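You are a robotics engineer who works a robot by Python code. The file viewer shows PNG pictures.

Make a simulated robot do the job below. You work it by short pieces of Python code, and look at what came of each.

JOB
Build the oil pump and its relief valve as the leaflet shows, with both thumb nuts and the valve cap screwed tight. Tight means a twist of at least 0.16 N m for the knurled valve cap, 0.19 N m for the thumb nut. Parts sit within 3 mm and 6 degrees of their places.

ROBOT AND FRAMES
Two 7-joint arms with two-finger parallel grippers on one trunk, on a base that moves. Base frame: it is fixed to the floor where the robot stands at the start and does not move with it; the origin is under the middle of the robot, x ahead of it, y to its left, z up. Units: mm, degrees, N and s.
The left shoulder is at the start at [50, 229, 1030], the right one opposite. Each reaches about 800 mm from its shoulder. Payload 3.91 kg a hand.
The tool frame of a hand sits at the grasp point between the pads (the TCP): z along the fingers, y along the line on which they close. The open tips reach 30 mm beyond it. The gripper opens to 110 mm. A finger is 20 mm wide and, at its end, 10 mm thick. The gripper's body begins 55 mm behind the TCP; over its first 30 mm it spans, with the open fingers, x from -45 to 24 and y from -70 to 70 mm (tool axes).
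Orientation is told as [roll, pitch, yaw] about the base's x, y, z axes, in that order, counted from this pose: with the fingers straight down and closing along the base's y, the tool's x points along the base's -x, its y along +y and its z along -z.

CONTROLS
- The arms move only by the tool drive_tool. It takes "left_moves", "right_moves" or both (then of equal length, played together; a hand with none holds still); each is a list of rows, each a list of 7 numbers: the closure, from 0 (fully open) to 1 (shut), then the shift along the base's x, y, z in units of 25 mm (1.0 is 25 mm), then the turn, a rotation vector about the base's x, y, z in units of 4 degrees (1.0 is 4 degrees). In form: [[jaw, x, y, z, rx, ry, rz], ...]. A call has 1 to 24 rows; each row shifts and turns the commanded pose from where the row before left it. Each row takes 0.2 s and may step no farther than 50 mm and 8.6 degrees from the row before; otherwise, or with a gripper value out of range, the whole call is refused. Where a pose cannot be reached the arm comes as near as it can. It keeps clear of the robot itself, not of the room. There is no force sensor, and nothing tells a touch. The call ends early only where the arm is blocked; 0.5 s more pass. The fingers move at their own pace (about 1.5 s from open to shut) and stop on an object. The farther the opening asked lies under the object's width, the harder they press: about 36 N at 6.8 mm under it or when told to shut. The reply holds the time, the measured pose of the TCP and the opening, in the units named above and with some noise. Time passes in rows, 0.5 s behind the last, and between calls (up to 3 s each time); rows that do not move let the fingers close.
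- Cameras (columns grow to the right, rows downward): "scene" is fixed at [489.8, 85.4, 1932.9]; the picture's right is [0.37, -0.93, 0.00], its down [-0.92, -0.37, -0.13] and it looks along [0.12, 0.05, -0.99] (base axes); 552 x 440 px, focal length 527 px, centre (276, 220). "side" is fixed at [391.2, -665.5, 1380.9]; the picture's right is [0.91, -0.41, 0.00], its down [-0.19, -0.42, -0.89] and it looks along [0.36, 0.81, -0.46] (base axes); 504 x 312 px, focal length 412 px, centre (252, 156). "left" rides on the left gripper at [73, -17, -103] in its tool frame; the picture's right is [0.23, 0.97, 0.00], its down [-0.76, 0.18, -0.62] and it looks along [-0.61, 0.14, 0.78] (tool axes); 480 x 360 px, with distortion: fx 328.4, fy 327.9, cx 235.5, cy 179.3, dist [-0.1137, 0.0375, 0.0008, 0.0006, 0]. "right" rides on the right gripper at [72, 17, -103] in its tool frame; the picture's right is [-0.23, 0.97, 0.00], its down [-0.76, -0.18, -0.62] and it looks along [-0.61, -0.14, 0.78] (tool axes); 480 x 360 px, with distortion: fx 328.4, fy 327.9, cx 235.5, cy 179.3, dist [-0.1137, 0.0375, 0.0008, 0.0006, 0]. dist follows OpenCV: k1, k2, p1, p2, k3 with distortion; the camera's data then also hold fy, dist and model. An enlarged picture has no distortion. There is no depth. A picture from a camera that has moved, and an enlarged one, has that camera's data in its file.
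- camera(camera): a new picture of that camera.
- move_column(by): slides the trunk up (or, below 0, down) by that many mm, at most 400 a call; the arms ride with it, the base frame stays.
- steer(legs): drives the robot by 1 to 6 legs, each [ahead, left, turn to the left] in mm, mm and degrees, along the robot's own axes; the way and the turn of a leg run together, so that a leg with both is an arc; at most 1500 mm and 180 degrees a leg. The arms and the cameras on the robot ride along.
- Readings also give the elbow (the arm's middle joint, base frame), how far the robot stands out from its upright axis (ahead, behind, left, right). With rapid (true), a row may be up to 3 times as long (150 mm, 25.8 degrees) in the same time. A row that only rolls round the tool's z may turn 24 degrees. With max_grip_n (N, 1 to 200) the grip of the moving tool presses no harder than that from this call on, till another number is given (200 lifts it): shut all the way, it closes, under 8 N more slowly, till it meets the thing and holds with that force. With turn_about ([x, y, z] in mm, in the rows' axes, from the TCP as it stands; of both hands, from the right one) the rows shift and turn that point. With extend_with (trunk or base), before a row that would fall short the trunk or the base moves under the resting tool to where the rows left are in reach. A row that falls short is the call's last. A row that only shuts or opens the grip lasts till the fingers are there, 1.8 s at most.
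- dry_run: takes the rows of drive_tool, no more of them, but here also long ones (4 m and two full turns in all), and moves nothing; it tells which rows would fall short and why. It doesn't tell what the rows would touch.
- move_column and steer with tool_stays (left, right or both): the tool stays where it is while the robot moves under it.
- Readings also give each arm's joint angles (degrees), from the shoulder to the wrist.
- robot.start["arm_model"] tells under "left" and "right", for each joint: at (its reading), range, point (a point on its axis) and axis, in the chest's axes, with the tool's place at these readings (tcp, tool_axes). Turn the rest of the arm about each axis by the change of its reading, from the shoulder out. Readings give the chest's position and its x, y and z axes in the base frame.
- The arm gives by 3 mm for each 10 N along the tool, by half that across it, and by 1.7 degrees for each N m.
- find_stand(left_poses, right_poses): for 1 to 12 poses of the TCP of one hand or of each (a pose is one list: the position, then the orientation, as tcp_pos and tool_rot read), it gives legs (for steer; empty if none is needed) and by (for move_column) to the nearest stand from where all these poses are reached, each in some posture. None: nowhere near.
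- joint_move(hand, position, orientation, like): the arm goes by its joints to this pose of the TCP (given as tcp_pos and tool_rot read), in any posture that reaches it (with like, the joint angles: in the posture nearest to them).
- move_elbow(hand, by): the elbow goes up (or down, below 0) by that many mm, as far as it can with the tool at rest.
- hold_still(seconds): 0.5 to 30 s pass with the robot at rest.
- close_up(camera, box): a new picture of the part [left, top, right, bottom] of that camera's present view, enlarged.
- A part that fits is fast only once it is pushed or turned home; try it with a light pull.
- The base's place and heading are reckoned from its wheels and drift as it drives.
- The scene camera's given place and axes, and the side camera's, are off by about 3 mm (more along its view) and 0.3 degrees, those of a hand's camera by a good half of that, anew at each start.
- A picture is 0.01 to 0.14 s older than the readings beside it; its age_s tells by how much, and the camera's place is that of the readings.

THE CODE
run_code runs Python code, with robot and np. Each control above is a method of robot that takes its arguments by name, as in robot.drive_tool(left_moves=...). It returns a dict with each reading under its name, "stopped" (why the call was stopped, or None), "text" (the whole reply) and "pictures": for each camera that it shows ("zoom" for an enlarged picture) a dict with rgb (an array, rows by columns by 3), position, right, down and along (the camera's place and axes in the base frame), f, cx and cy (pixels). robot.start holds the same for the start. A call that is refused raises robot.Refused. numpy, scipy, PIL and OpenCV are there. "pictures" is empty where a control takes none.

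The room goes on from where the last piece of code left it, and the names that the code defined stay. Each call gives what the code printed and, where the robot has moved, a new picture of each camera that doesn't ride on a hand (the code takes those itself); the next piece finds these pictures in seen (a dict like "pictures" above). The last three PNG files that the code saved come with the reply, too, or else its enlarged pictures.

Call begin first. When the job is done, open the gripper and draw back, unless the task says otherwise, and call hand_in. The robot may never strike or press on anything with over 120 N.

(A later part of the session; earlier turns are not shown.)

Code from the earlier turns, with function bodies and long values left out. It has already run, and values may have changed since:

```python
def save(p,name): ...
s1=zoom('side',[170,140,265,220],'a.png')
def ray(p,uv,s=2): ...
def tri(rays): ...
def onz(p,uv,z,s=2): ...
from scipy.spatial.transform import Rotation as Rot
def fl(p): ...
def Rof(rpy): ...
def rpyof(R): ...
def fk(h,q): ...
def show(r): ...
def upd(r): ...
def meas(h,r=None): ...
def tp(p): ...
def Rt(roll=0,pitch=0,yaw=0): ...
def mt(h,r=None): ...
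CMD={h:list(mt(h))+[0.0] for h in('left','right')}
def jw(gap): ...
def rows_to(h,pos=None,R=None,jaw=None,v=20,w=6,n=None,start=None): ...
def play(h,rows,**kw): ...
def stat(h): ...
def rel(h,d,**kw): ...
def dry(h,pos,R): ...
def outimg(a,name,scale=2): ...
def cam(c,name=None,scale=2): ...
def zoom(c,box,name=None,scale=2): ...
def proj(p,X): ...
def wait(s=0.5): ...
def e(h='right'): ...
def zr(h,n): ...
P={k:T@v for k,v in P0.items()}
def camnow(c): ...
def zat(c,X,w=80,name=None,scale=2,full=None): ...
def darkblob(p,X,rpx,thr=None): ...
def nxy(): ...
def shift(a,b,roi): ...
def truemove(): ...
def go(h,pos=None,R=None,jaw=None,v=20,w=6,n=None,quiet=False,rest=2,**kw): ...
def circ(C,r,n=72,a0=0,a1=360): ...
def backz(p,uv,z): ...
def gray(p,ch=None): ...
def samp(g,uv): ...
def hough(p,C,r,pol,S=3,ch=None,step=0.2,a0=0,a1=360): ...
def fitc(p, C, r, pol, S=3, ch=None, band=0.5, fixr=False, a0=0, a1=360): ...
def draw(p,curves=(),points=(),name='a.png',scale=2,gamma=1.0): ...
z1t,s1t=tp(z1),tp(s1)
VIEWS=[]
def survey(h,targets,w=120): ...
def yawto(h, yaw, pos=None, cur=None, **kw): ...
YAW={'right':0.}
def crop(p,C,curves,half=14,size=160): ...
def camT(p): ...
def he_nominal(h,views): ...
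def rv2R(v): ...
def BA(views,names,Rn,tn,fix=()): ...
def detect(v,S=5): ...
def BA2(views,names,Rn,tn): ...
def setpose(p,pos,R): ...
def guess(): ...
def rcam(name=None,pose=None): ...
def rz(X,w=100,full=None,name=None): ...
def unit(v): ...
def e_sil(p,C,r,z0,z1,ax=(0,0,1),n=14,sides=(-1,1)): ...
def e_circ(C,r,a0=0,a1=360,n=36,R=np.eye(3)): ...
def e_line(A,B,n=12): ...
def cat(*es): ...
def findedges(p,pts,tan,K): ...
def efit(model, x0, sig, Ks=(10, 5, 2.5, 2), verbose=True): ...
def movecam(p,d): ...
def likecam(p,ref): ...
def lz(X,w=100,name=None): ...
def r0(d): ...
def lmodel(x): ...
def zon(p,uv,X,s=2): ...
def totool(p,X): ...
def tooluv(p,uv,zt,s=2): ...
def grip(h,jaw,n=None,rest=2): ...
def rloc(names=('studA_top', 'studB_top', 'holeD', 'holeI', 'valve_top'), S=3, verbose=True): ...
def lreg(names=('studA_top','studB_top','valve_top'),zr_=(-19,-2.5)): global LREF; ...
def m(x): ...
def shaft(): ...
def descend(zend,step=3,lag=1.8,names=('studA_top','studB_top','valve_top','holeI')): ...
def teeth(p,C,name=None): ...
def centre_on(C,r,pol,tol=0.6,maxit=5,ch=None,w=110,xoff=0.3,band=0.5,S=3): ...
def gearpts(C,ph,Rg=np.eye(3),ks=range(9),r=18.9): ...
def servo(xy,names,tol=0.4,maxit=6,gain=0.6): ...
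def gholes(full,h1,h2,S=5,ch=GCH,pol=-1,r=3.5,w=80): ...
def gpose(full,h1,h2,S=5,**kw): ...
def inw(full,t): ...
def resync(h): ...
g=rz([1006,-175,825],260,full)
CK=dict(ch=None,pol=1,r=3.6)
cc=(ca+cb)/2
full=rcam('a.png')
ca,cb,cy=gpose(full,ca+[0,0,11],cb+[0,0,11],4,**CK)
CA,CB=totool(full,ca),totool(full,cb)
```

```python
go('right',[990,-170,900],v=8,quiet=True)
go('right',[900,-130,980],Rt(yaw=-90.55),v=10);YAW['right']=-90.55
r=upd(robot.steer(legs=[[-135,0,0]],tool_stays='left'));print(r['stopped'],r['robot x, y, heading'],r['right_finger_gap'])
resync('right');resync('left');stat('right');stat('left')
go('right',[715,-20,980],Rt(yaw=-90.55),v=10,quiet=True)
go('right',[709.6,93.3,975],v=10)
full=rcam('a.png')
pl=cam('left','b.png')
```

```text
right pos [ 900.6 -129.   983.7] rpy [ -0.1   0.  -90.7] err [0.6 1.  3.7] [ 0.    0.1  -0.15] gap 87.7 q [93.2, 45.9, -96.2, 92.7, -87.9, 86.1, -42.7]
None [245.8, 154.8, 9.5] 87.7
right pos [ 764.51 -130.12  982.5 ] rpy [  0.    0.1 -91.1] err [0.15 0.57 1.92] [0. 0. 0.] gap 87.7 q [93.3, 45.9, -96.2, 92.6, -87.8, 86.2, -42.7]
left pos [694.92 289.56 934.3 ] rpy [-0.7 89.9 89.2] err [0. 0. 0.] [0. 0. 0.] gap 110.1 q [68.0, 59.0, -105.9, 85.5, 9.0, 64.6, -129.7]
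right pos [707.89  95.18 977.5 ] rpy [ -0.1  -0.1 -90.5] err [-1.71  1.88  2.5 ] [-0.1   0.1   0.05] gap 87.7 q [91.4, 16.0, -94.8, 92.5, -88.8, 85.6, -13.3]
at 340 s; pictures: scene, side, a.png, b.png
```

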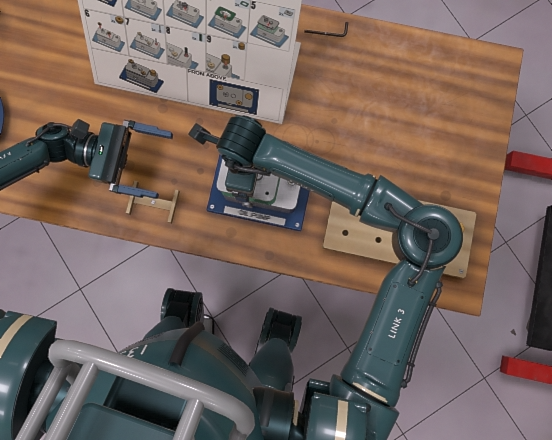

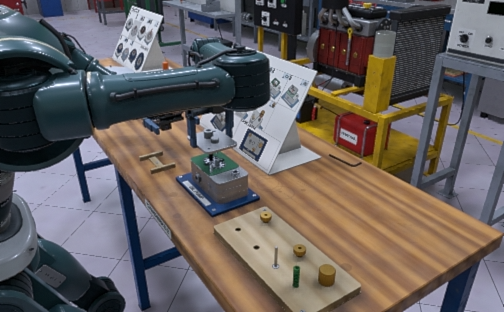

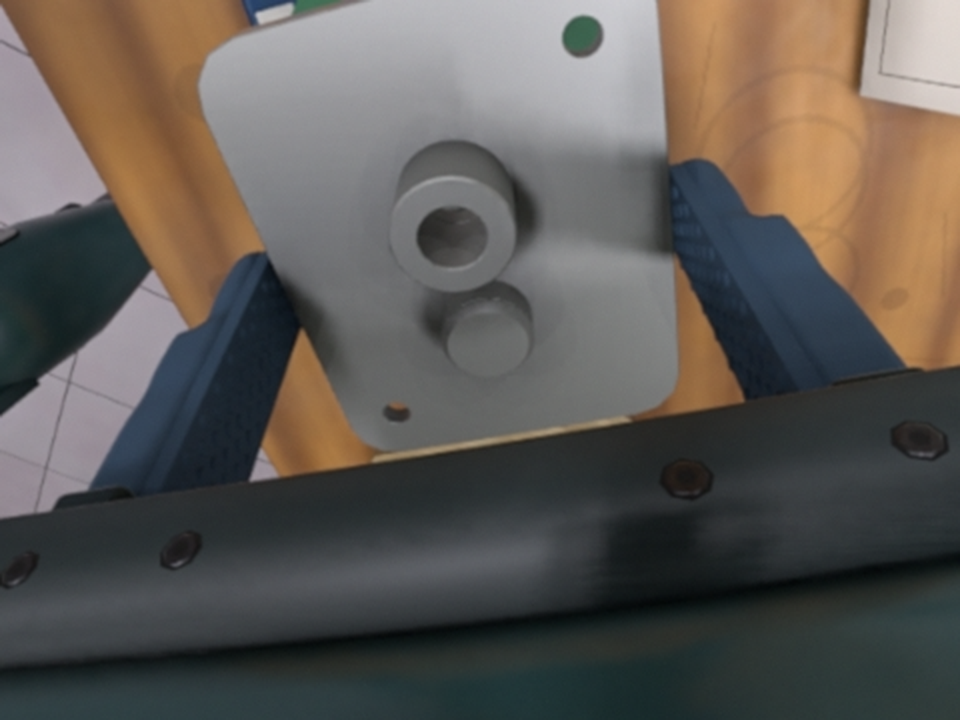

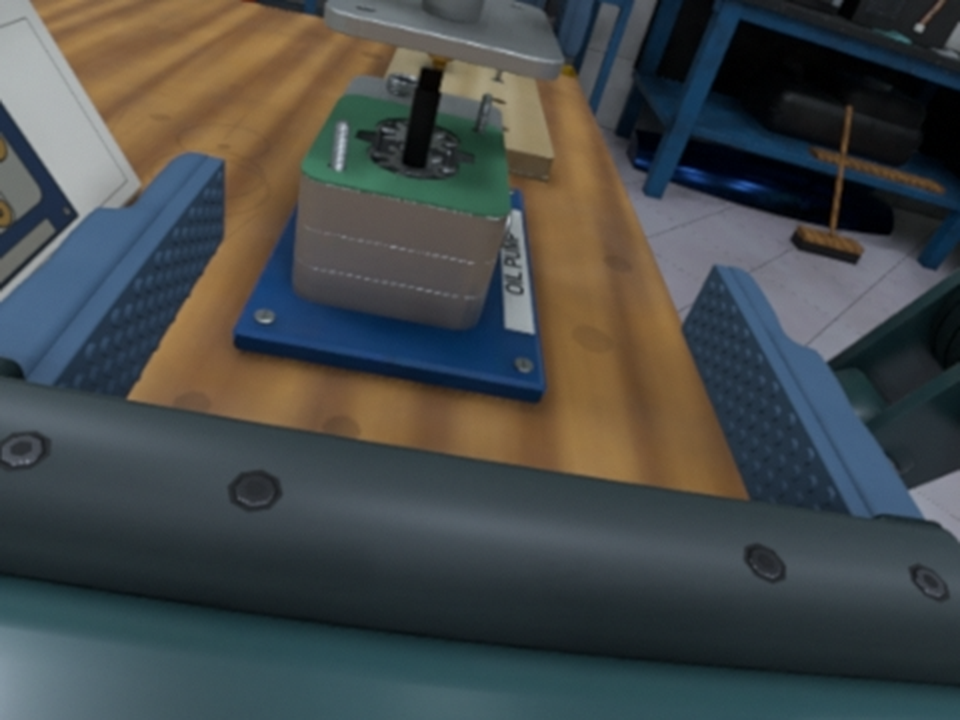

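```python
go('left',CMD['left'][0]+[3,0,22],v=8,quiet=True)
go('right',[709.6,93.3,967],v=4,quiet=True)
pl=cam('left');LREF=movecam(pl,np.array([-2.5,-2,-5,0.07,-0.16,0]))
def shift_to(p,X,uv,s=2):
    o,d=ray(p,uv,s);X=np.array(X);foot=o+d*((X-o)@d);return np.r_[X-foot,0,0,0]
q=lz([709.6,100,915],170);draw(q,[e_sil(q,P[n],2.88,-19,-2)[0] for n in('studA_top','studB_top')]+[circ(P[n],2,12) for n in('studA_top','studB_top')]+[circ(P['valve_top'],6.8,24)],name='a.png')
SREF=movecam(cam('side'),np.array([4.4,-4.1,-0.3,0,0,0]))
def sz(X,w=84,name=None): return likecam(zat('side',X,w,name,full=SREF),SREF)
s_=sz([709.6,85,915]);draw(s_,[e_sil(s_,P[n],2.88,-19,-2)[0] for n in('studA_top','studB_top')]+[circ(P[n],2,12) for n in('studA_top','studB_top')]+[circ(P['valve_top'],6.8,24)],name='b.png')
```

```text
at 342 s; pictures: scene, side, a.png, b.png
```

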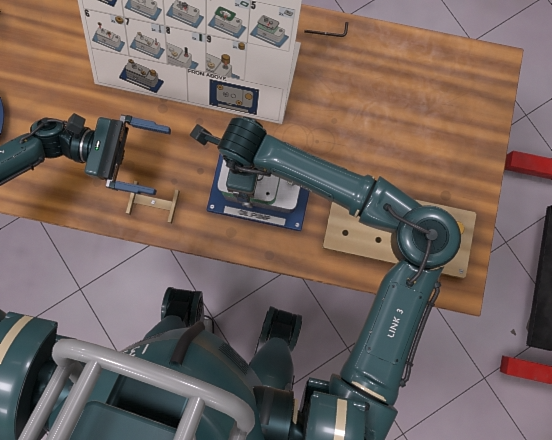

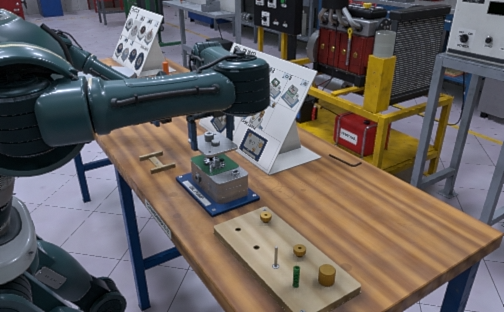

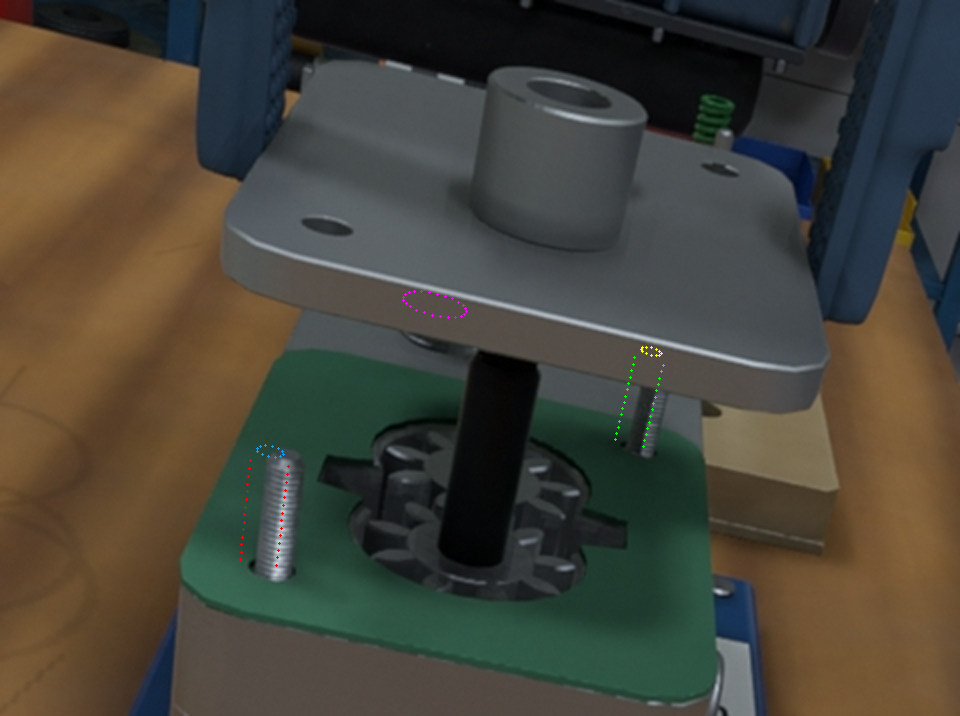

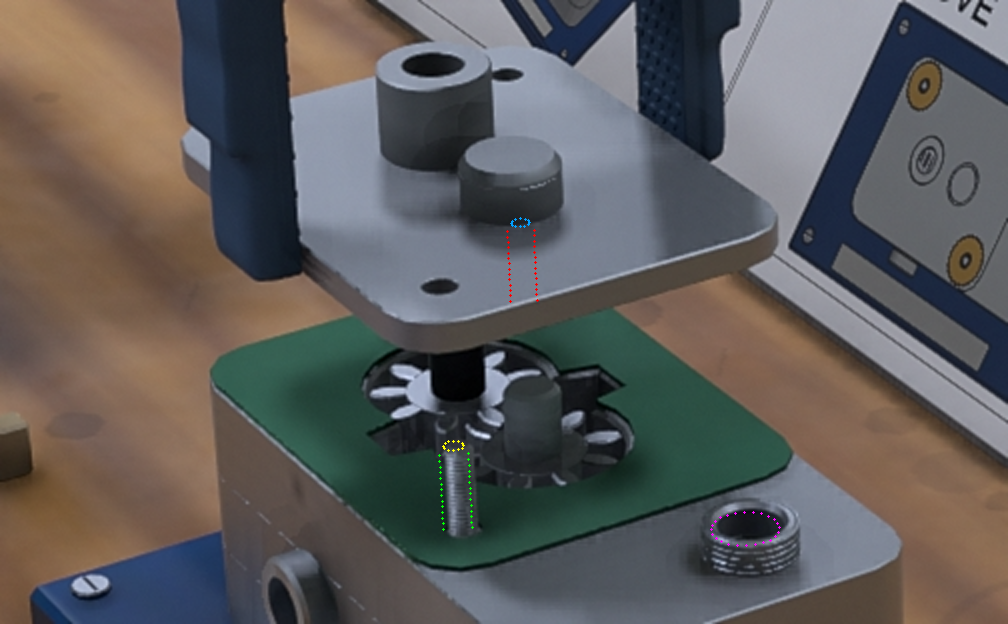

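```python
sA=likecam(s1t,SREF);sA['rgb']=s1['rgb']
def smodel(x):
    a=movecam(sA,x);b=movecam(s_,x)
    return [(a,cat(e_sil(a,P['studA_top'],2.9,-19,-2.5),e_sil(a,P['studB_top'],2.9,-19,-2.5),e_circ(P['studA_top'],2,20,160,6),e_circ(P['studB_top'],2,20,160,6),e_sil(a,P['valve_top'],9.94,-6,0),e_circ(P['valve_top'],6.8,-20,130,14))),
            (b,cat(e_sil(b,P['studB_top'],2.9,-17,-4),e_sil(b,P['valve_top'],9.94,-6,0),e_circ(P['valve_top'],6.8,-20,130,14)))]
x=efit(smodel,[-0.7,0.5,0,0,0,0],[3,3,3,.3,.3,.3],Ks=(3,2,1.5))
draw(smodel(x)[0][0],[smodel(x)[0][1][0]],name='a.png');SREF=movecam(SREF,x)
LREF=movecam(LREF,shift_to(q,P['studA_top'],(286,456)))
def lreg2(parts=('A','B','D'),zB=(-18,-8),zD=(4,25),sig=(1,1,1,.08,.08,.08)):
    global LREF
    qs={'A':lz(P['studA_top']-[0,0,10],80),'B':lz(P['studB_top']-[0,0,10],80),'D':lz([709.5,109.3,897],80)}
    def model(x):
        out=[]
        for n in parts:
            a=movecam(qs[n],x)
            if n=='A': e_=cat(e_sil(a,P['studA_top'],2.88,-18,-2.5),e_circ(P['studA_top'],2,200,340,8))
            if n=='B': e_=e_sil(a,P['studB_top'],2.88,*zB)
            if n=='D': e_=cat(e_sil(a,[709.5,109.3,887.1],5.8,*zD,n=5),e_circ([709.5,109.3,887.1],5.8,30,150,8))
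            out.append((a,e_))
        return out
    x=efit(model,np.zeros(6),sig,Ks=(8,4,2));LREF=movecam(LREF,x);return model(x)
mm=lreg2();outimg(np.hstack([draw(p_,[e_[0]],name=None)[100:620,300:700] for p_,e_ in mm]),'b.png',1)
# cover features in the tool frame
full=rcam();pos,R=full['pose']
g=rz(pos+R@[0,0,15],170,full)
fb=fitc(g,pos+R@[16,0,5],6.4,1,S=2,band=0.6);print(fb,totool(g,fb['C']))
for zz in (4,5,6,7):
    fb=fitc(g,pos+R@[16,0,zz],6.4,1,S=2,band=0.6);print(zz,fb['r'],totool(g,fb['C']))
fo=fitc(g,pos+R@[16,0,24.05],11.7,1,S=1.5,band=0.6,a0=40,a1=140);print(fo,totool(g,fo['C']))
draw(g,[circ(fb['C'],fb['r']),circ(fo['C'],fo['r'])],name='c.png')
```

```text
fit [-5.01  0.82  0.95 -0.04 -0.02 -0.22] inl 170/180
  fit [ 0.86 -0.08 -0.18 -0.02  0.45  0.02] inl 79/82
{'C': array([709.68, 109.96, 962.41]), 'r': np.float64(6.556470747067705), 'uv': array([212.24, 120.37]), 'inl': 0.9305555555555556, 'sc': np.float64(29.654126419947566)} [16.18 -0.06  5.  ]
4 6.497940941181665 [16.7  0.1  4. ]
5 6.556470747067705 [16.18 -0.06  5.  ]
6 6.615898485420825 [15.66 -0.21  6.  ]
7 6.6792355714434075 [15.14 -0.37  7.  ]
{'C': array([709.  , 110.09, 943.36]), 'r': np.float64(11.313234921886776), 'uv': array([211.07,  58.73]), 'inl': 0.3055555555555556, 'sc': np.float64(6.576768305424656)} [16.33 -0.67 24.05]
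at 342 s; pictures: a.png, b.png, c.png
```

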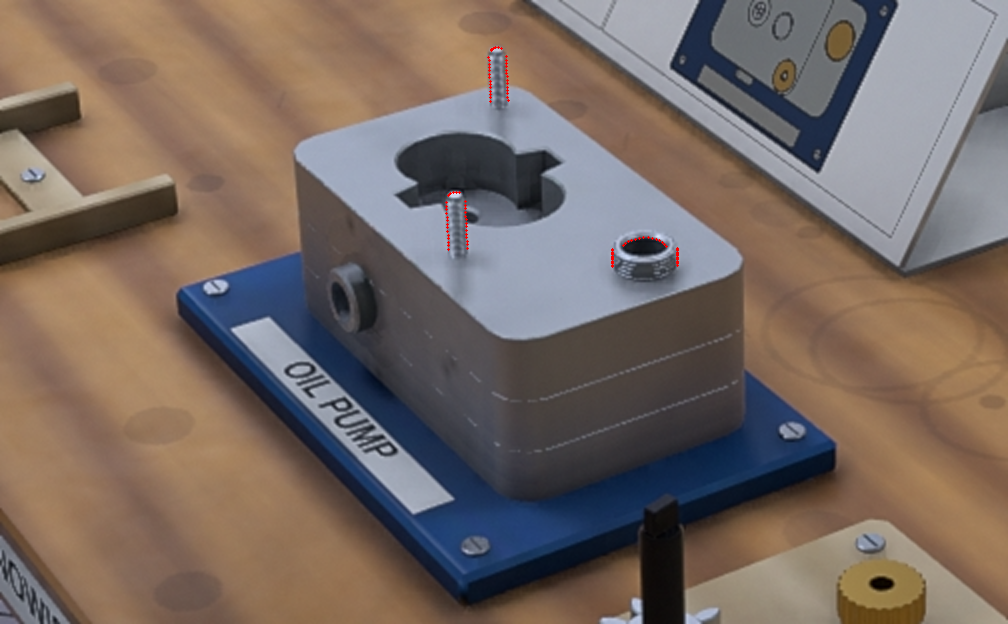

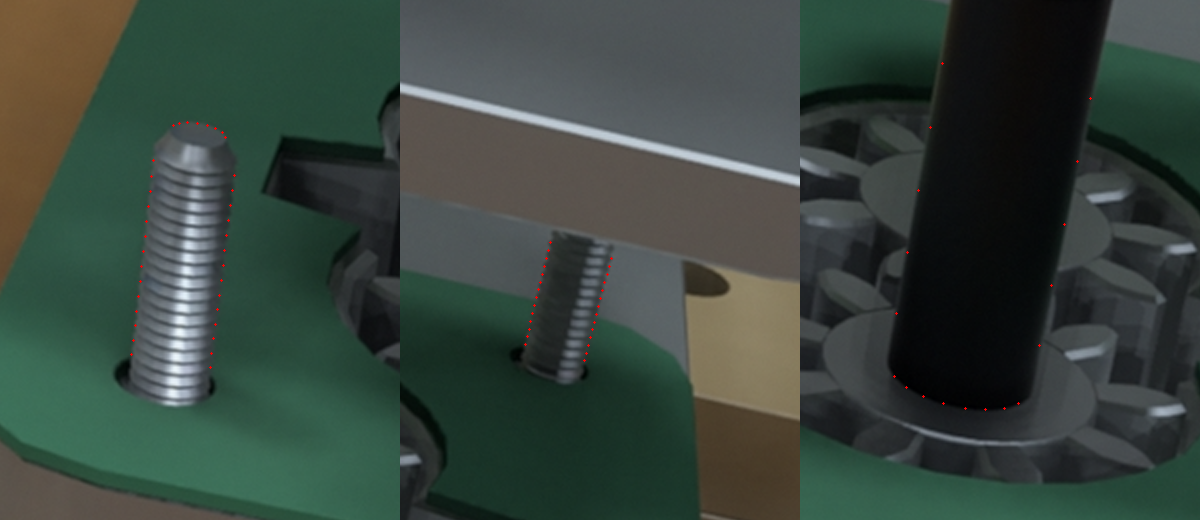

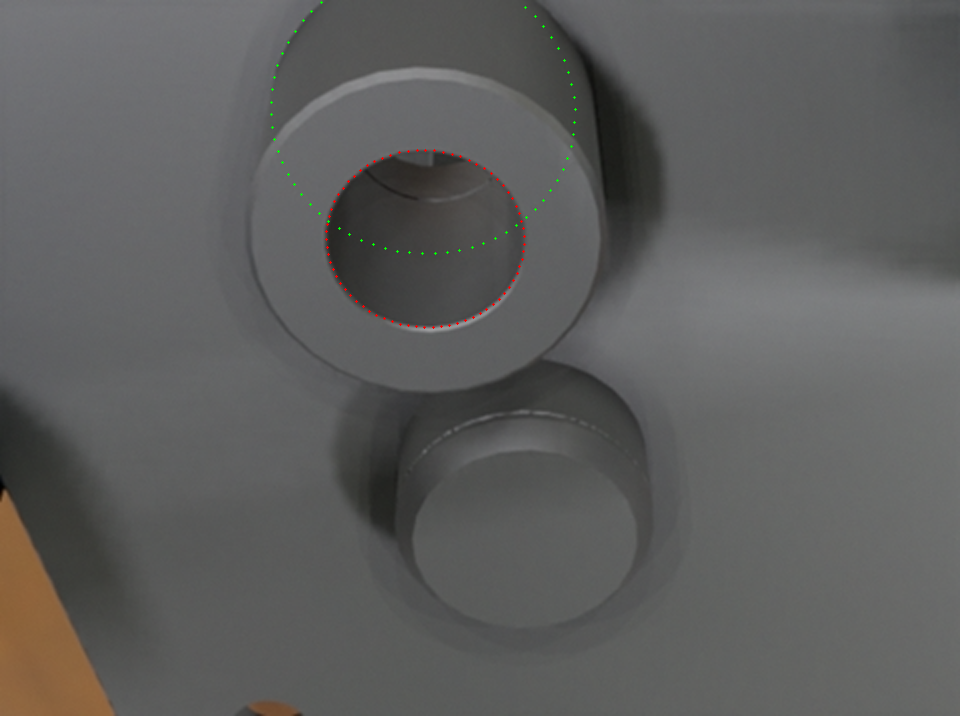

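```python
Rp=rv2R([0,0,-0.63]);PC=np.array([709.58,93.28,0])
scr={'scr_nl':[646,167.6,831],'scr_fl':[759,166.5,831],'scr_nr':[645,-16.5,831],'scr_fr':[758.6,-16.6,831]}
for nm,X in scr.items():
    rays=[]
    for v in VIEWS:
        p=setpose(v['full'],*v['pose']);u=proj(p,X)
        if not(8<u[0]<472 and 8<u[1]<200): continue
        f=fitc(p,X,4.3,-1,S=2.5,band=0.9,ch=[1,0,0])
        if f and f['sc']>30 and f['inl']>0.3: rays.append(ray(p,f['uv'],1));r_=f['r']
    if len(rays)>1:
        Y,er=tri(rays);print(nm,Y,er,r_);P[nm]=Y
qq=lz(P['scr_nl'],80);q2=lz(P['scr_fl'],80)
outimg(np.hstack([draw(qq,[circ(P['scr_nl'],4.3,30)],name=None)[200:520,300:700],draw(q2,[circ(P['scr_fl'],4.3,30)],name=None)[200:520,300:700]]),'a.png',1)
```

```text
scr_nl [646.08 168.36 830.13] [0.21, 0.27, 0.07, 0.13, 0.09] 4.199703039554034
scr_fl [759.44 167.07 830.31] [0.28, 0.33, 0.26] 4.223734197695865
scr_nr [644.07 -15.75 830.17] [0.23, 0.14, 0.07, 0.12] 4.092560852768512
at 342 s; pictures: a.png
```

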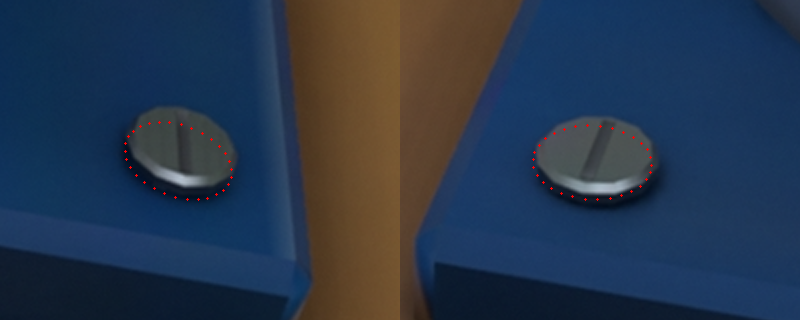

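```python
def lreg2(parts=('A','B','D','scr_nl','scr_fl'),zB=(-18,-8),zD=(4,25),zA=(-18,-2.5),sig=(1,1,1,.1,.1,.1),Ks=(8,4,2),verbose=True):
    global LREF
    cs={'A':P['studA_top']-[0,0,10],'B':P['studB_top']-[0,0,10],'D':[709.5,109.3,897],'V':P['valve_top'],'scr_nl':P['scr_nl'],'scr_fl':P['scr_fl']}
    qs={n:lz(cs[n],80) for n in parts}
    def model(x):
        out=[]
        for n in parts:
            a=movecam(qs[n],x)
            if n=='A': e_=cat(e_sil(a,P['studA_top'],2.88,*zA),e_circ(P['studA_top'],2,200,340,8))
            if n=='B': e_=e_sil(a,P['studB_top'],2.88,*zB)
            if n=='D': e_=cat(e_sil(a,[709.5,109.3,887.1],5.8,*zD,n=3),e_circ([709.5,109.3,887.1],5.8,30,150,6))
            if n=='V': e_=cat(e_sil(a,P['valve_top'],9.94,-6,0),e_circ(P['valve_top'],6.8,200,340,14))
            if n[:3]=='scr': e_=e_circ([*P[n][:2],830.2],4.15,n=24)
            out.append((a,e_))
        return out
    x=efit(model,np.zeros(6),sig,Ks=Ks,verbose=verbose);LREF=movecam(LREF,x);return model(x)
mm=lreg2(sig=(3,3,3,.3,.3,.3));outimg(np.hstack([draw(p_,[e_[0]],name=None)[100:620,370:600] for p_,e_ in mm]),'b.png',1)
print(LREF['position']-pl['position'],np.degrees(Rot.from_matrix(camT(LREF)@camT(pl).T).as_rotvec()))
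q=lz([709.6,100,935],170);s_=sz([709.6,85,925])
def cover_edges(p,pos,R,which):
    W=lambda t:pos+R@np.array(t,float)
    es=[e_circ(W(CA),3.6,n=16),e_circ(W(CB),3.6,n=16),e_circ(W([15.95,-0.06,5.4]),6.55,n=24),e_sil(p,W([15.95,-0.06,24]),RB,2,16,ax=-R[:,2],n=10)]
    return cat(*es)
RB=12.2
Rr=mt('right')[1];pos0=guess()[0]
X,er=tri([ray(q,(568,93)),ray(s_,(434,64))]) if False else (None,None)
draw(q,[cover_edges(q,pos0+[-3.5,0,0],Rr,0)[0]],name='a.png');draw(s_,[cover_edges(s_,pos0+[-3.5,0,0],Rr,0)[0]],name='c.png')
```

```text
fit [-2.5   3.5  -2.48 -0.7  -0.48  0.27] inl 101/124
[-1.55  1.52 -7.3 ] [-0.65 -0.19  0.29]
at 342 s; pictures: b.png, a.png, c.png
```

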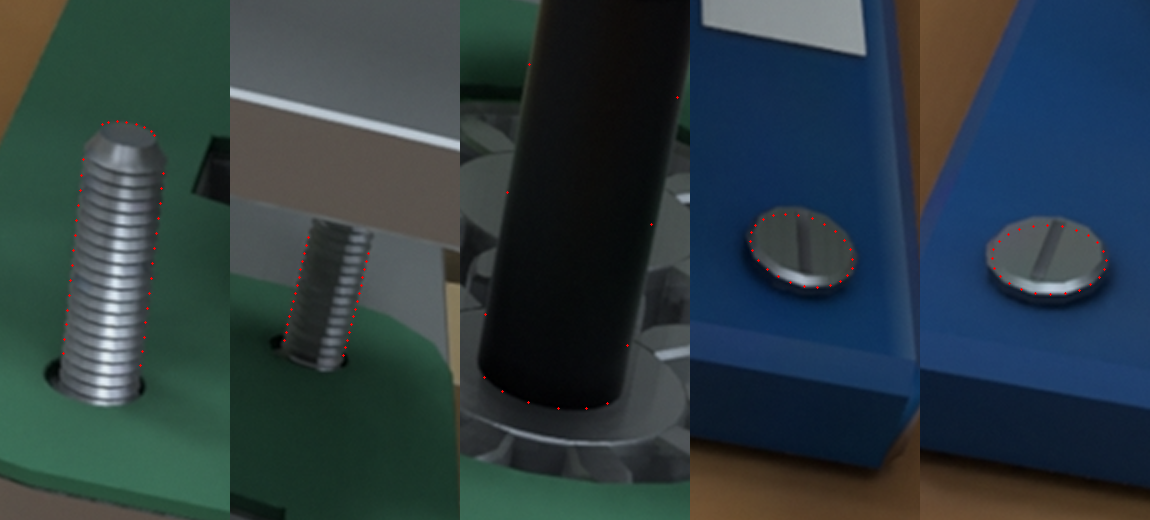

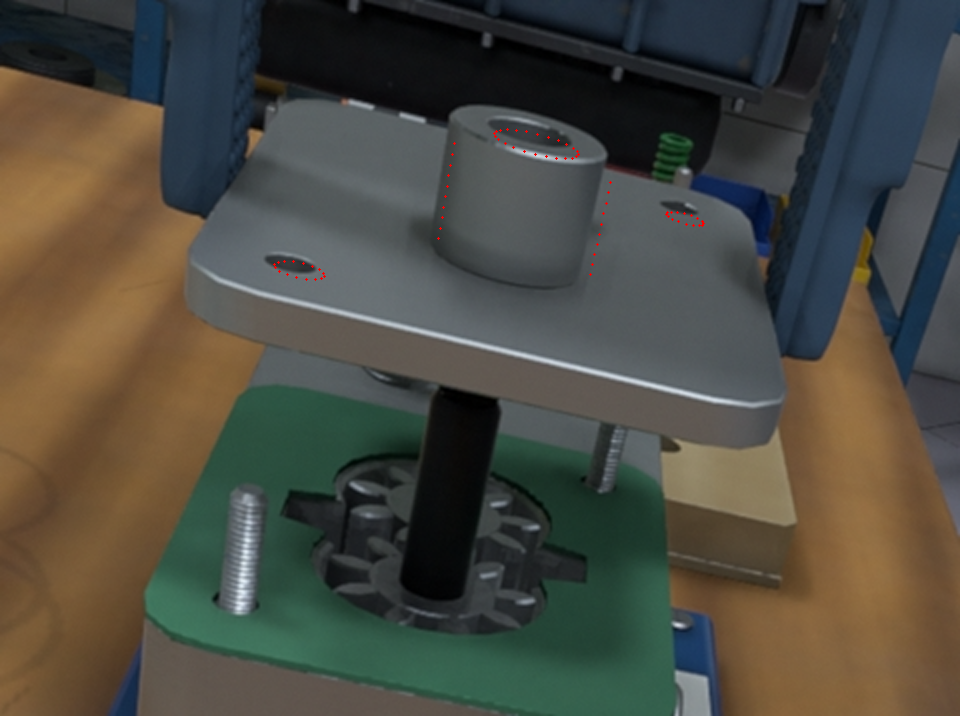

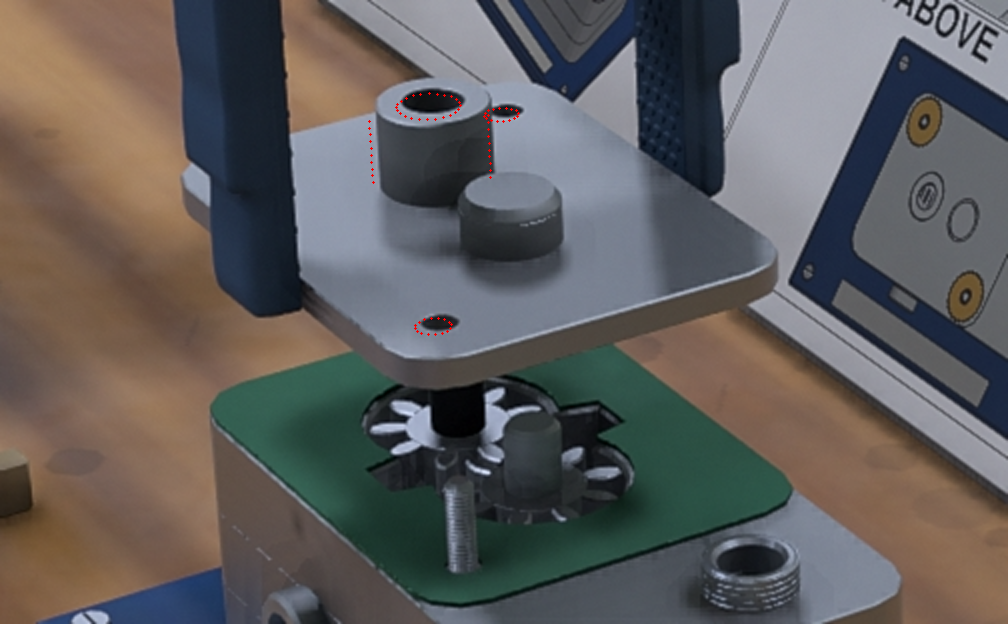

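```python
_src=None
def lreg2(parts=('A','B','D','scr_nl','scr_fl'),zB=(-18,-8),zD=(4,25),zA=(-18,-2.5),sig=(1,1,1,.05,.05,.05),Ks=(8,4,2),verbose=True):
    global LREF
    cs={'A':P['studA_top']-[0,0,10],'B':P['studB_top']-[0,0,10],'D':[709.5,109.3,897],'V':P['valve_top'],'scr_nl':P['scr_nl'],'scr_fl':P['scr_fl']}
    qs={n:lz(cs[n],80) for n in parts}
    def model(x):
        out=[]
        for n in parts:
            a=movecam(qs[n],x)
            if n=='A': e_=cat(e_sil(a,P['studA_top'],2.88,*zA),e_circ(P['studA_top'],2,200,340,8))
            if n=='B': e_=e_sil(a,P['studB_top'],2.88,*zB)
            if n=='D': e_=cat(e_sil(a,[709.5,109.3,887.1],5.8,*zD,n=3),e_circ([709.5,109.3,887.1],5.8,30,150,6))
            if n=='V': e_=cat(e_sil(a,P['valve_top'],9.94,-6,0),e_circ(P['valve_top'],6.8,200,340,14))
            if n[:3]=='scr': e_=cat(e_circ([*P[n][:2],830.35],4.2,0,180,n=10),e_circ([*P[n][:2],830.9],4.0,200,340,n=8))
            out.append((a,e_))
        return out
    x=efit(model,np.zeros(6),sig,Ks=Ks,verbose=verbose);LREF=movecam(LREF,x);return model(x)
LREF=movecam(pl,np.array([0,0,-5,0,-0.16,0.]));q=lz([709.6,100,915],170);LREF=movecam(LREF,shift_to(q,P['studA_top'],proj(likecam(q,mm[0][0]),P['studA_top']),1))
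mm=lreg2(sig=(3,3,3,.1,.15,.15));outimg(np.hstack([draw(p_,[e_[0]],name=None)[100:620,370:600] for p_,e_ in mm]),'b.png',1)
print(LREF['position']-pl['position'],np.degrees(Rot.from_matrix(camT(LREF)@camT(pl).T).as_rotvec()))
RB=11.9
def coverfit(p0,Ks=(5,3,2),show=False):
    Rr=mt('right')[1];q=lz(p0+[0,7,-30],160);s_=sz(p0+[0,-8,-40])
    def model(x):
        R=rv2R(x[3:6])@Rr;return [(q,cover_edges(q,x[:3],R,0)),(s_,cover_edges(s_,x[:3],R,0))]
    x=efit(model,np.r_[p0,0,0,0],[2,2,2,.3,.3,.3],Ks=Ks)
    R=rv2R(x[3:6])@Rr
    print('   boss-shaft',(x[:3]+R@[15.95,-.06,30.5]-[709.55,109.3,0]),'A',(x[:3]+R@CA-P['studA_top'])[:2],'B',(x[:3]+R@CB-P['studB_top'])[:2],'rpy',rpyof(R),'vs cmd',x[:3]-CMD['right'][0])
    if show:
        for (p_,e_),nm in zip(model(x),('a.png','c.png')): draw(p_,[e_[0]],name=nm)
    return x[:3],R
cp,cR=coverfit(pos0+[-2.5,0.3,1],show=True)
```

```text
fit [-0.99  0.7  -1.45 -0.35  0.04  0.23] inl 90/112
[-1.06  0.51 -6.04] [-0.35 -0.12  0.23]
  fit [707.71  93.91 968.43   0.08   0.48   0.09] inl 113/152
   boss-shaft [ -2.15   0.55 937.92] A [-2.21  0.73] B [-2.21  0.56] rpy [ -0.68  -0.02 -90.41] vs cmd [-1.89  0.61  1.43]
at 342 s; pictures: b.png, a.png, c.png
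```

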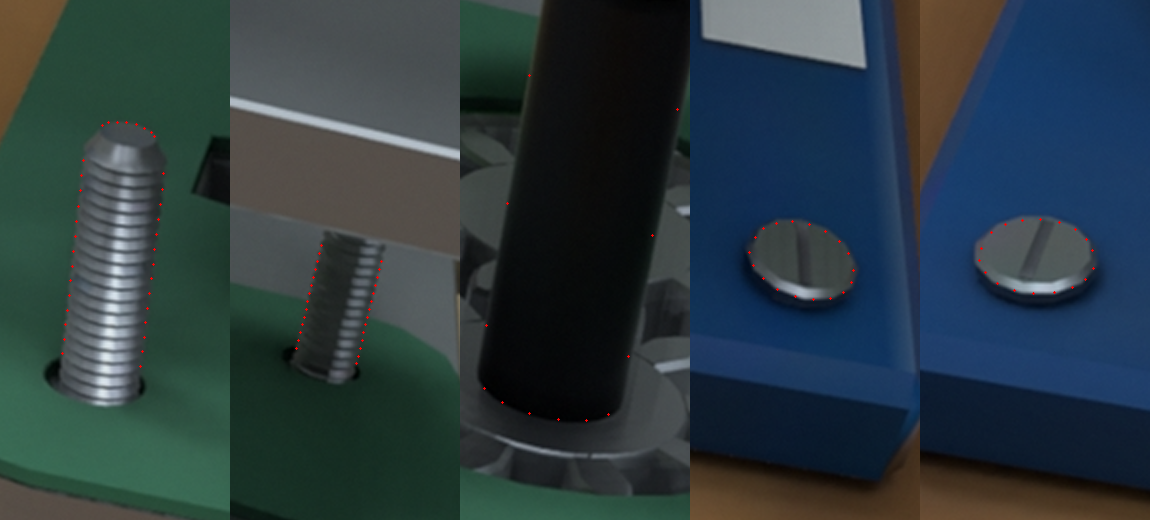

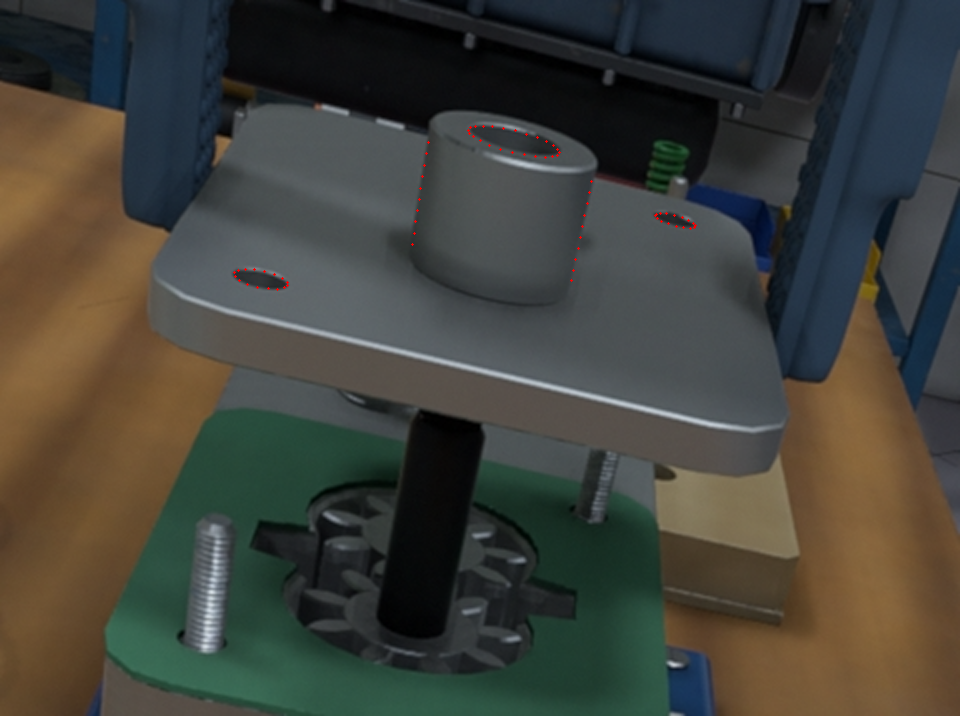

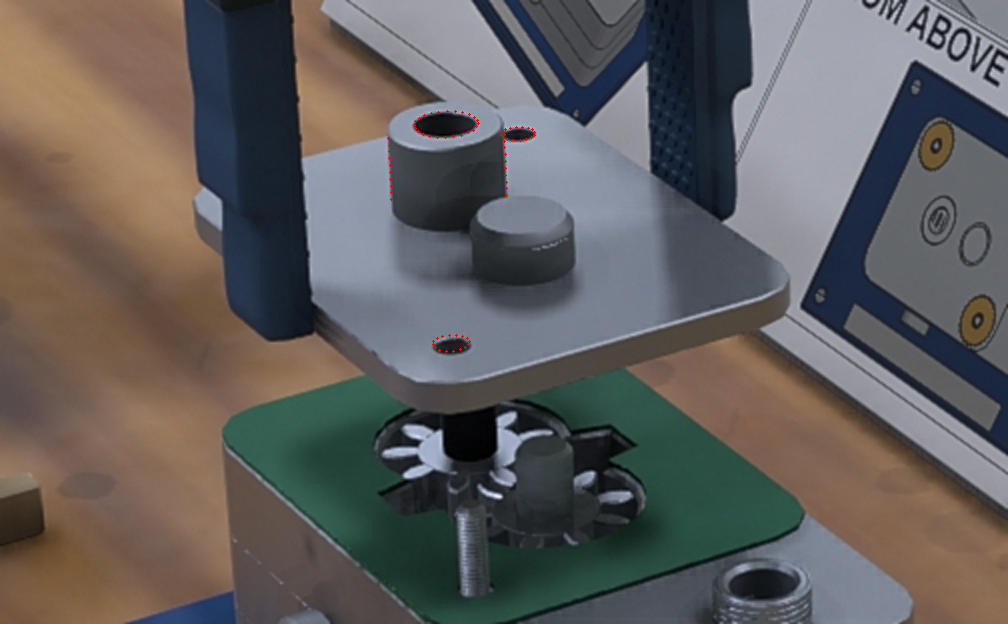

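```python
def cstep(d,rot=None,show=False,reg=True):
    global cp,cR
    go('right',CMD['right'][0]+d,(rv2R(rot)@CMD['right'][1] if rot is not None else None),v=1.5,quiet=True)
    if reg: lreg2(parts=('A','scr_nl','scr_fl'),zA=ZA,sig=(.7,.3,.7,.02,.02,.02),Ks=(5,2),verbose=False)
    cp,cR=coverfit(cp+d,Ks=(7,4,2),show=show)
    return cp+cR@[15.95,-.06,30.5]-[709.55,109.3,0]
ZA=(-18,-2.5)
er=cstep(np.array([2.0,-0.5,-5]),rot=[0,-0.35,-0.1])
for i in range(3):
    if np.linalg.norm(er[:2])<0.45: break
    er=cstep(np.array([-0.6*er[0],-0.6*er[1],0]))
cp,cR=coverfit(cp,show=True)
```

```text
fit [709.04  92.85 964.68   0.05   0.48   0.25] inl 119/152
   boss-shaft [ -0.81  -0.52 934.17] A [-0.96 -0.26] B [-0.73 -0.6 ] rpy [ -0.58  -0.05 -90.25] vs cmd [-2.56  0.05  2.68]
  fit [709.13  92.98 964.76   0.12   0.57   0.23] inl 110/152
   boss-shaft [ -0.76  -0.36 934.26] A [-0.88 -0.11] B [-0.68 -0.42] rpy [ -0.67   0.01 -90.27] vs cmd [-2.95 -0.13  2.76]
  fit [710.2   93.02 964.19   0.13   0.59   0.22] inl 118/152
   boss-shaft [  0.3   -0.32 933.7 ] A [ 0.19 -0.08] B [ 0.37 -0.38] rpy [ -0.69   0.02 -90.28] vs cmd [-2.34 -0.31  2.19]
  fit [710.23  93.02 964.18   0.13   0.59   0.28] inl 120/152
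   boss-shaft [  0.32  -0.32 933.69] A [ 0.17 -0.05] B [ 0.45 -0.42] rpy [ -0.69   0.03 -90.22] vs cmd [-2.31 -0.31  2.18]
at 345 s; pictures: scene, side, a.png, c.png
```

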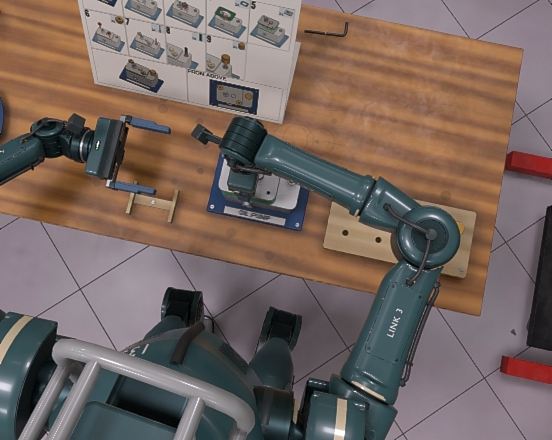

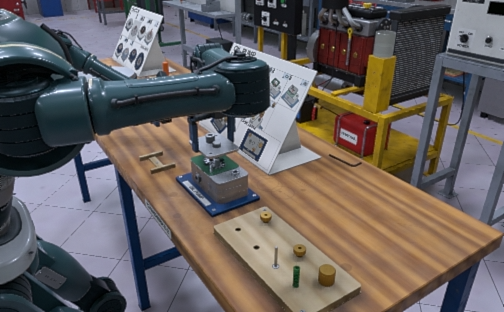

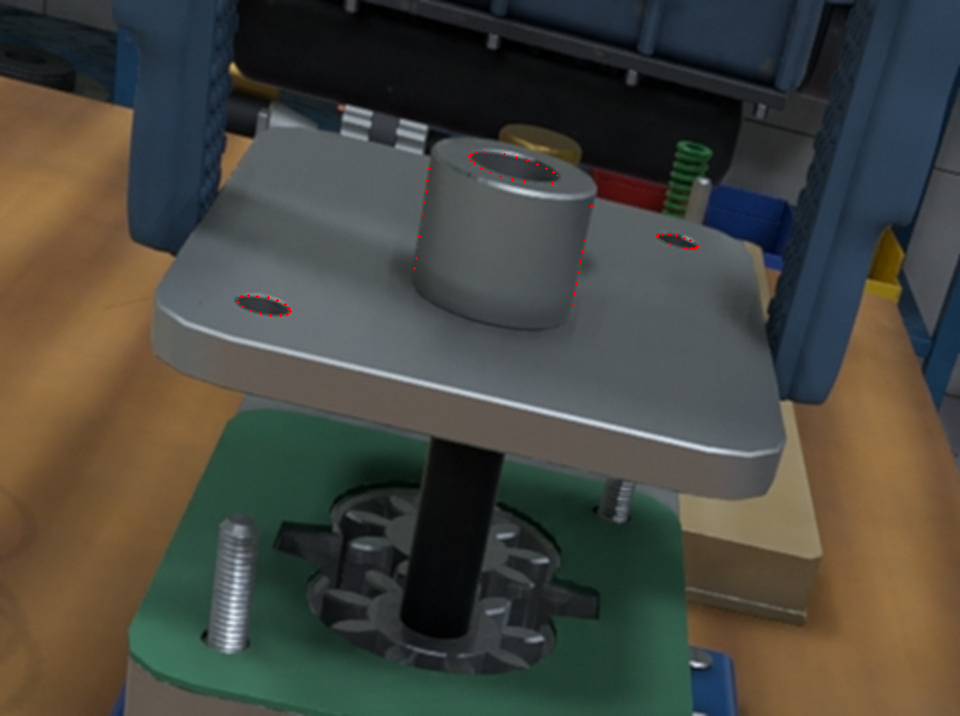

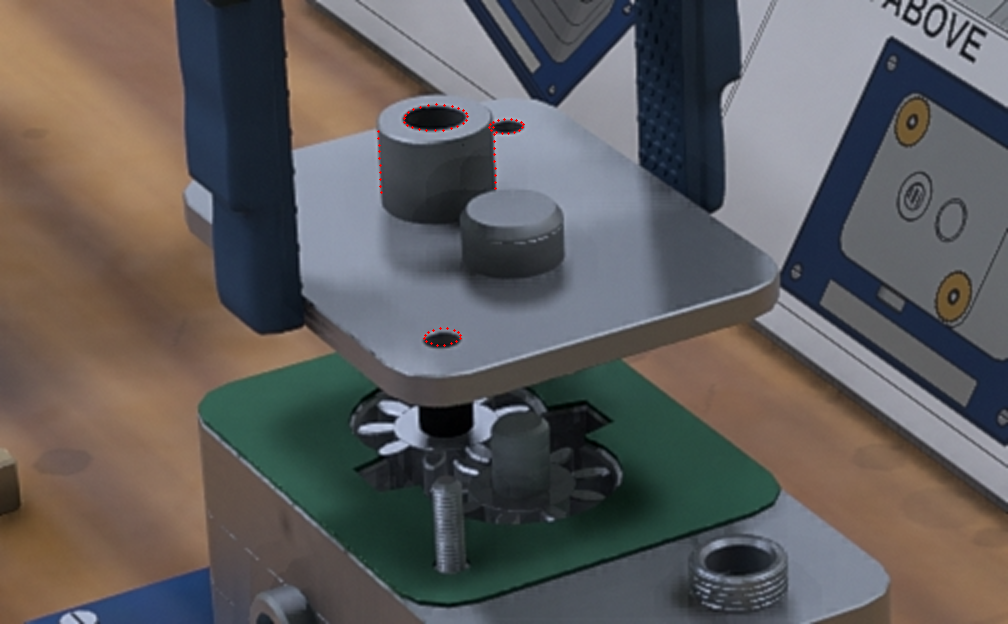

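```python
q=lz([709.6,150,912],190)
def linefit(z0):
    def m(x): return [(q,e_line([680,150.0+0.33,x[0]-30*x[1]],[740,150.0-0.33,x[0]+30*x[1]],30))]
    x=efit(m,[z0,0],[3,.05],Ks=(4,2,1.5),verbose=False);print(z0,x[0],np.degrees(x[1]));return m(x)[0][1][0]
draw(q,[linefit(z) for z in (cp[2]-24.8,cp[2]-30.8,887.4)],name='a.png');stat('right')
```

```text
939.381630205853 939.3793356919348 -0.005435363537667582
933.381630205853 933.3635428325549 0.13210955362148377
887.4 887.6509277840382 -0.12875048669396308
right pos [711.39  94.89 965.1 ] rpy [ -0.1  -0.1 -90.5] err [-1.16  1.57  3.1 ] [-0.1   0.45  0.15] gap 87.7 q [90.9, 16.1, -95.1, 91.8, -89.2, 85.2, -14.0]
at 345 s; pictures: a.png
```

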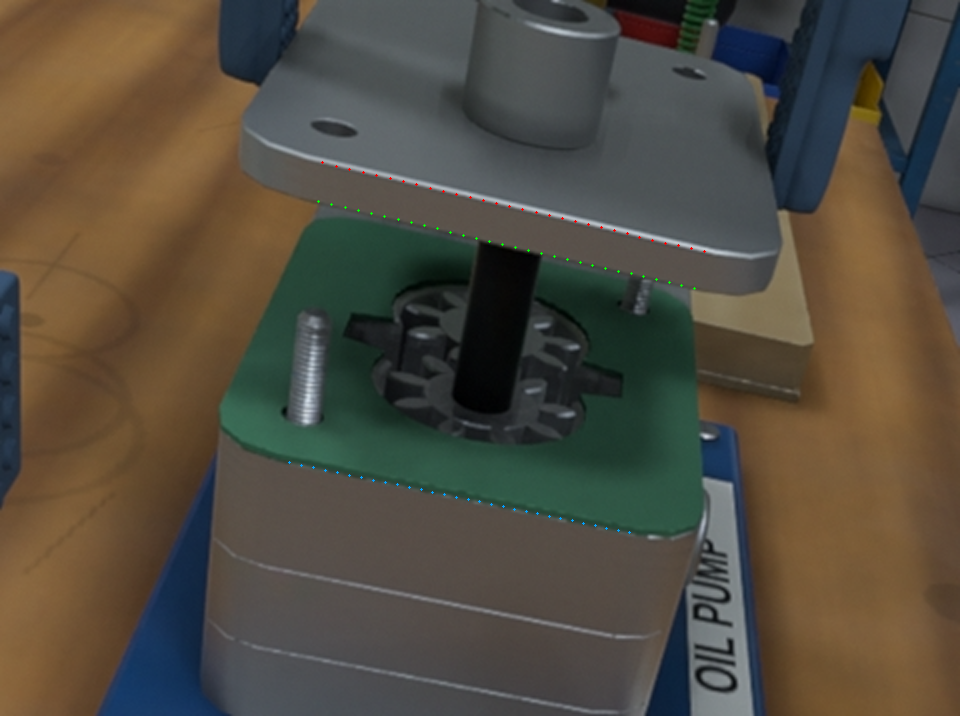

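```python
def coverfit(p0,Ks=(5,3,2),show=False):
    Rr=mt('right')[1];q=lz(p0+[0,7,-30],160);s_=sz(p0+[0,-8,-40])
    def model(x):
        R=rv2R(x[3:6])@Rr;W=lambda t:x[:3]+R@np.array(t,float)
        return [(q,cat(cover_edges(q,x[:3],R,0),e_line(W([56.4,-28,30.8]),W([56.4,28,30.8]),10))),(s_,cover_edges(s_,x[:3],R,0))]
    x=efit(model,np.r_[p0,0,0,0],[2,2,2,.03,.03,.15],Ks=Ks,verbose=False)
    R=rv2R(x[3:6])@Rr
    print('boss-shaft',(x[:3]+R@[15.95,-.06,30.5]-[709.55,109.3,0]),'A',(x[:3]+R@CA-P['studA_top'])[:2],'B',(x[:3]+R@CB-P['studB_top'])[:2],'rpy',rpyof(R),'vs cmd',x[:3]-CMD['right'][0])
    if show:
        for (p_,e_),nm in zip(model(x),('a.png','c.png')): draw(p_,[e_[0]],name=nm)
    return x[:3],R
er=cstep(np.array([-0.3,0.2,-2]),rot=[0,0.35,0])
for i in range(7):
    k=0.5 if np.linalg.norm(er[:2])>0.35 else 0
    er=cstep(np.array([-k*er[0],-k*er[1],-2.5]))
    if cp[2]-CMD['right'][0][2]>4: print('LAG');break
cp,cR=coverfit(cp,show=True);full=rcam('b.png')
```

```text
boss-shaft [  0.52  -0.28 931.79] A [ 0.42 -0.09] B [ 0.34 -0.2 ] rpy [ -0.1   -0.39 -90.46] vs cmd [-2.19 -0.25  2.4 ]
boss-shaft [ -0.21  -0.4  928.86] A [-0.36 -0.15] B [-0.28 -0.37] rpy [ -0.1   -0.44 -90.35] vs cmd [-2.63 -0.48  1.98]
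boss-shaft [ -0.12   0.48 926.87] A [-0.21  0.67] B [-0.33  0.59] rpy [ -0.09  -0.46 -90.49] vs cmd [-2.69  0.21  2.49]
boss-shaft [  0.66   0.85 925.5 ] A [0.55 1.07] B [0.52 0.92] rpy [ -0.09  -0.49 -90.42] vs cmd [-1.94  0.83  3.63]
boss-shaft [  1.19  -0.32 922.53] A [ 1.07 -0.09] B [ 1.09 -0.27] rpy [ -0.19  -0.42 -90.39] vs cmd [-1.02  0.05  3.15]
boss-shaft [ -0.16  -0.86 920.57] A [-0.28 -0.65] B [-0.31 -0.79] rpy [ -0.1   -0.45 -90.43] vs cmd [-1.84 -0.63  3.69]
boss-shaft [ -0.32   0.53 918.59] A [-0.46  0.78] B [-0.42  0.58] rpy [ -0.1   -0.48 -90.38] vs cmd [-2.07  0.35  4.22]
LAG
boss-shaft [ -0.33   0.52 918.61] A [-0.47  0.76] B [-0.43  0.57] rpy [ -0.1   -0.47 -90.38] vs cmd [-2.08  0.33  4.23]
at 351 s; pictures: scene, side, a.png, c.png, b.png
```

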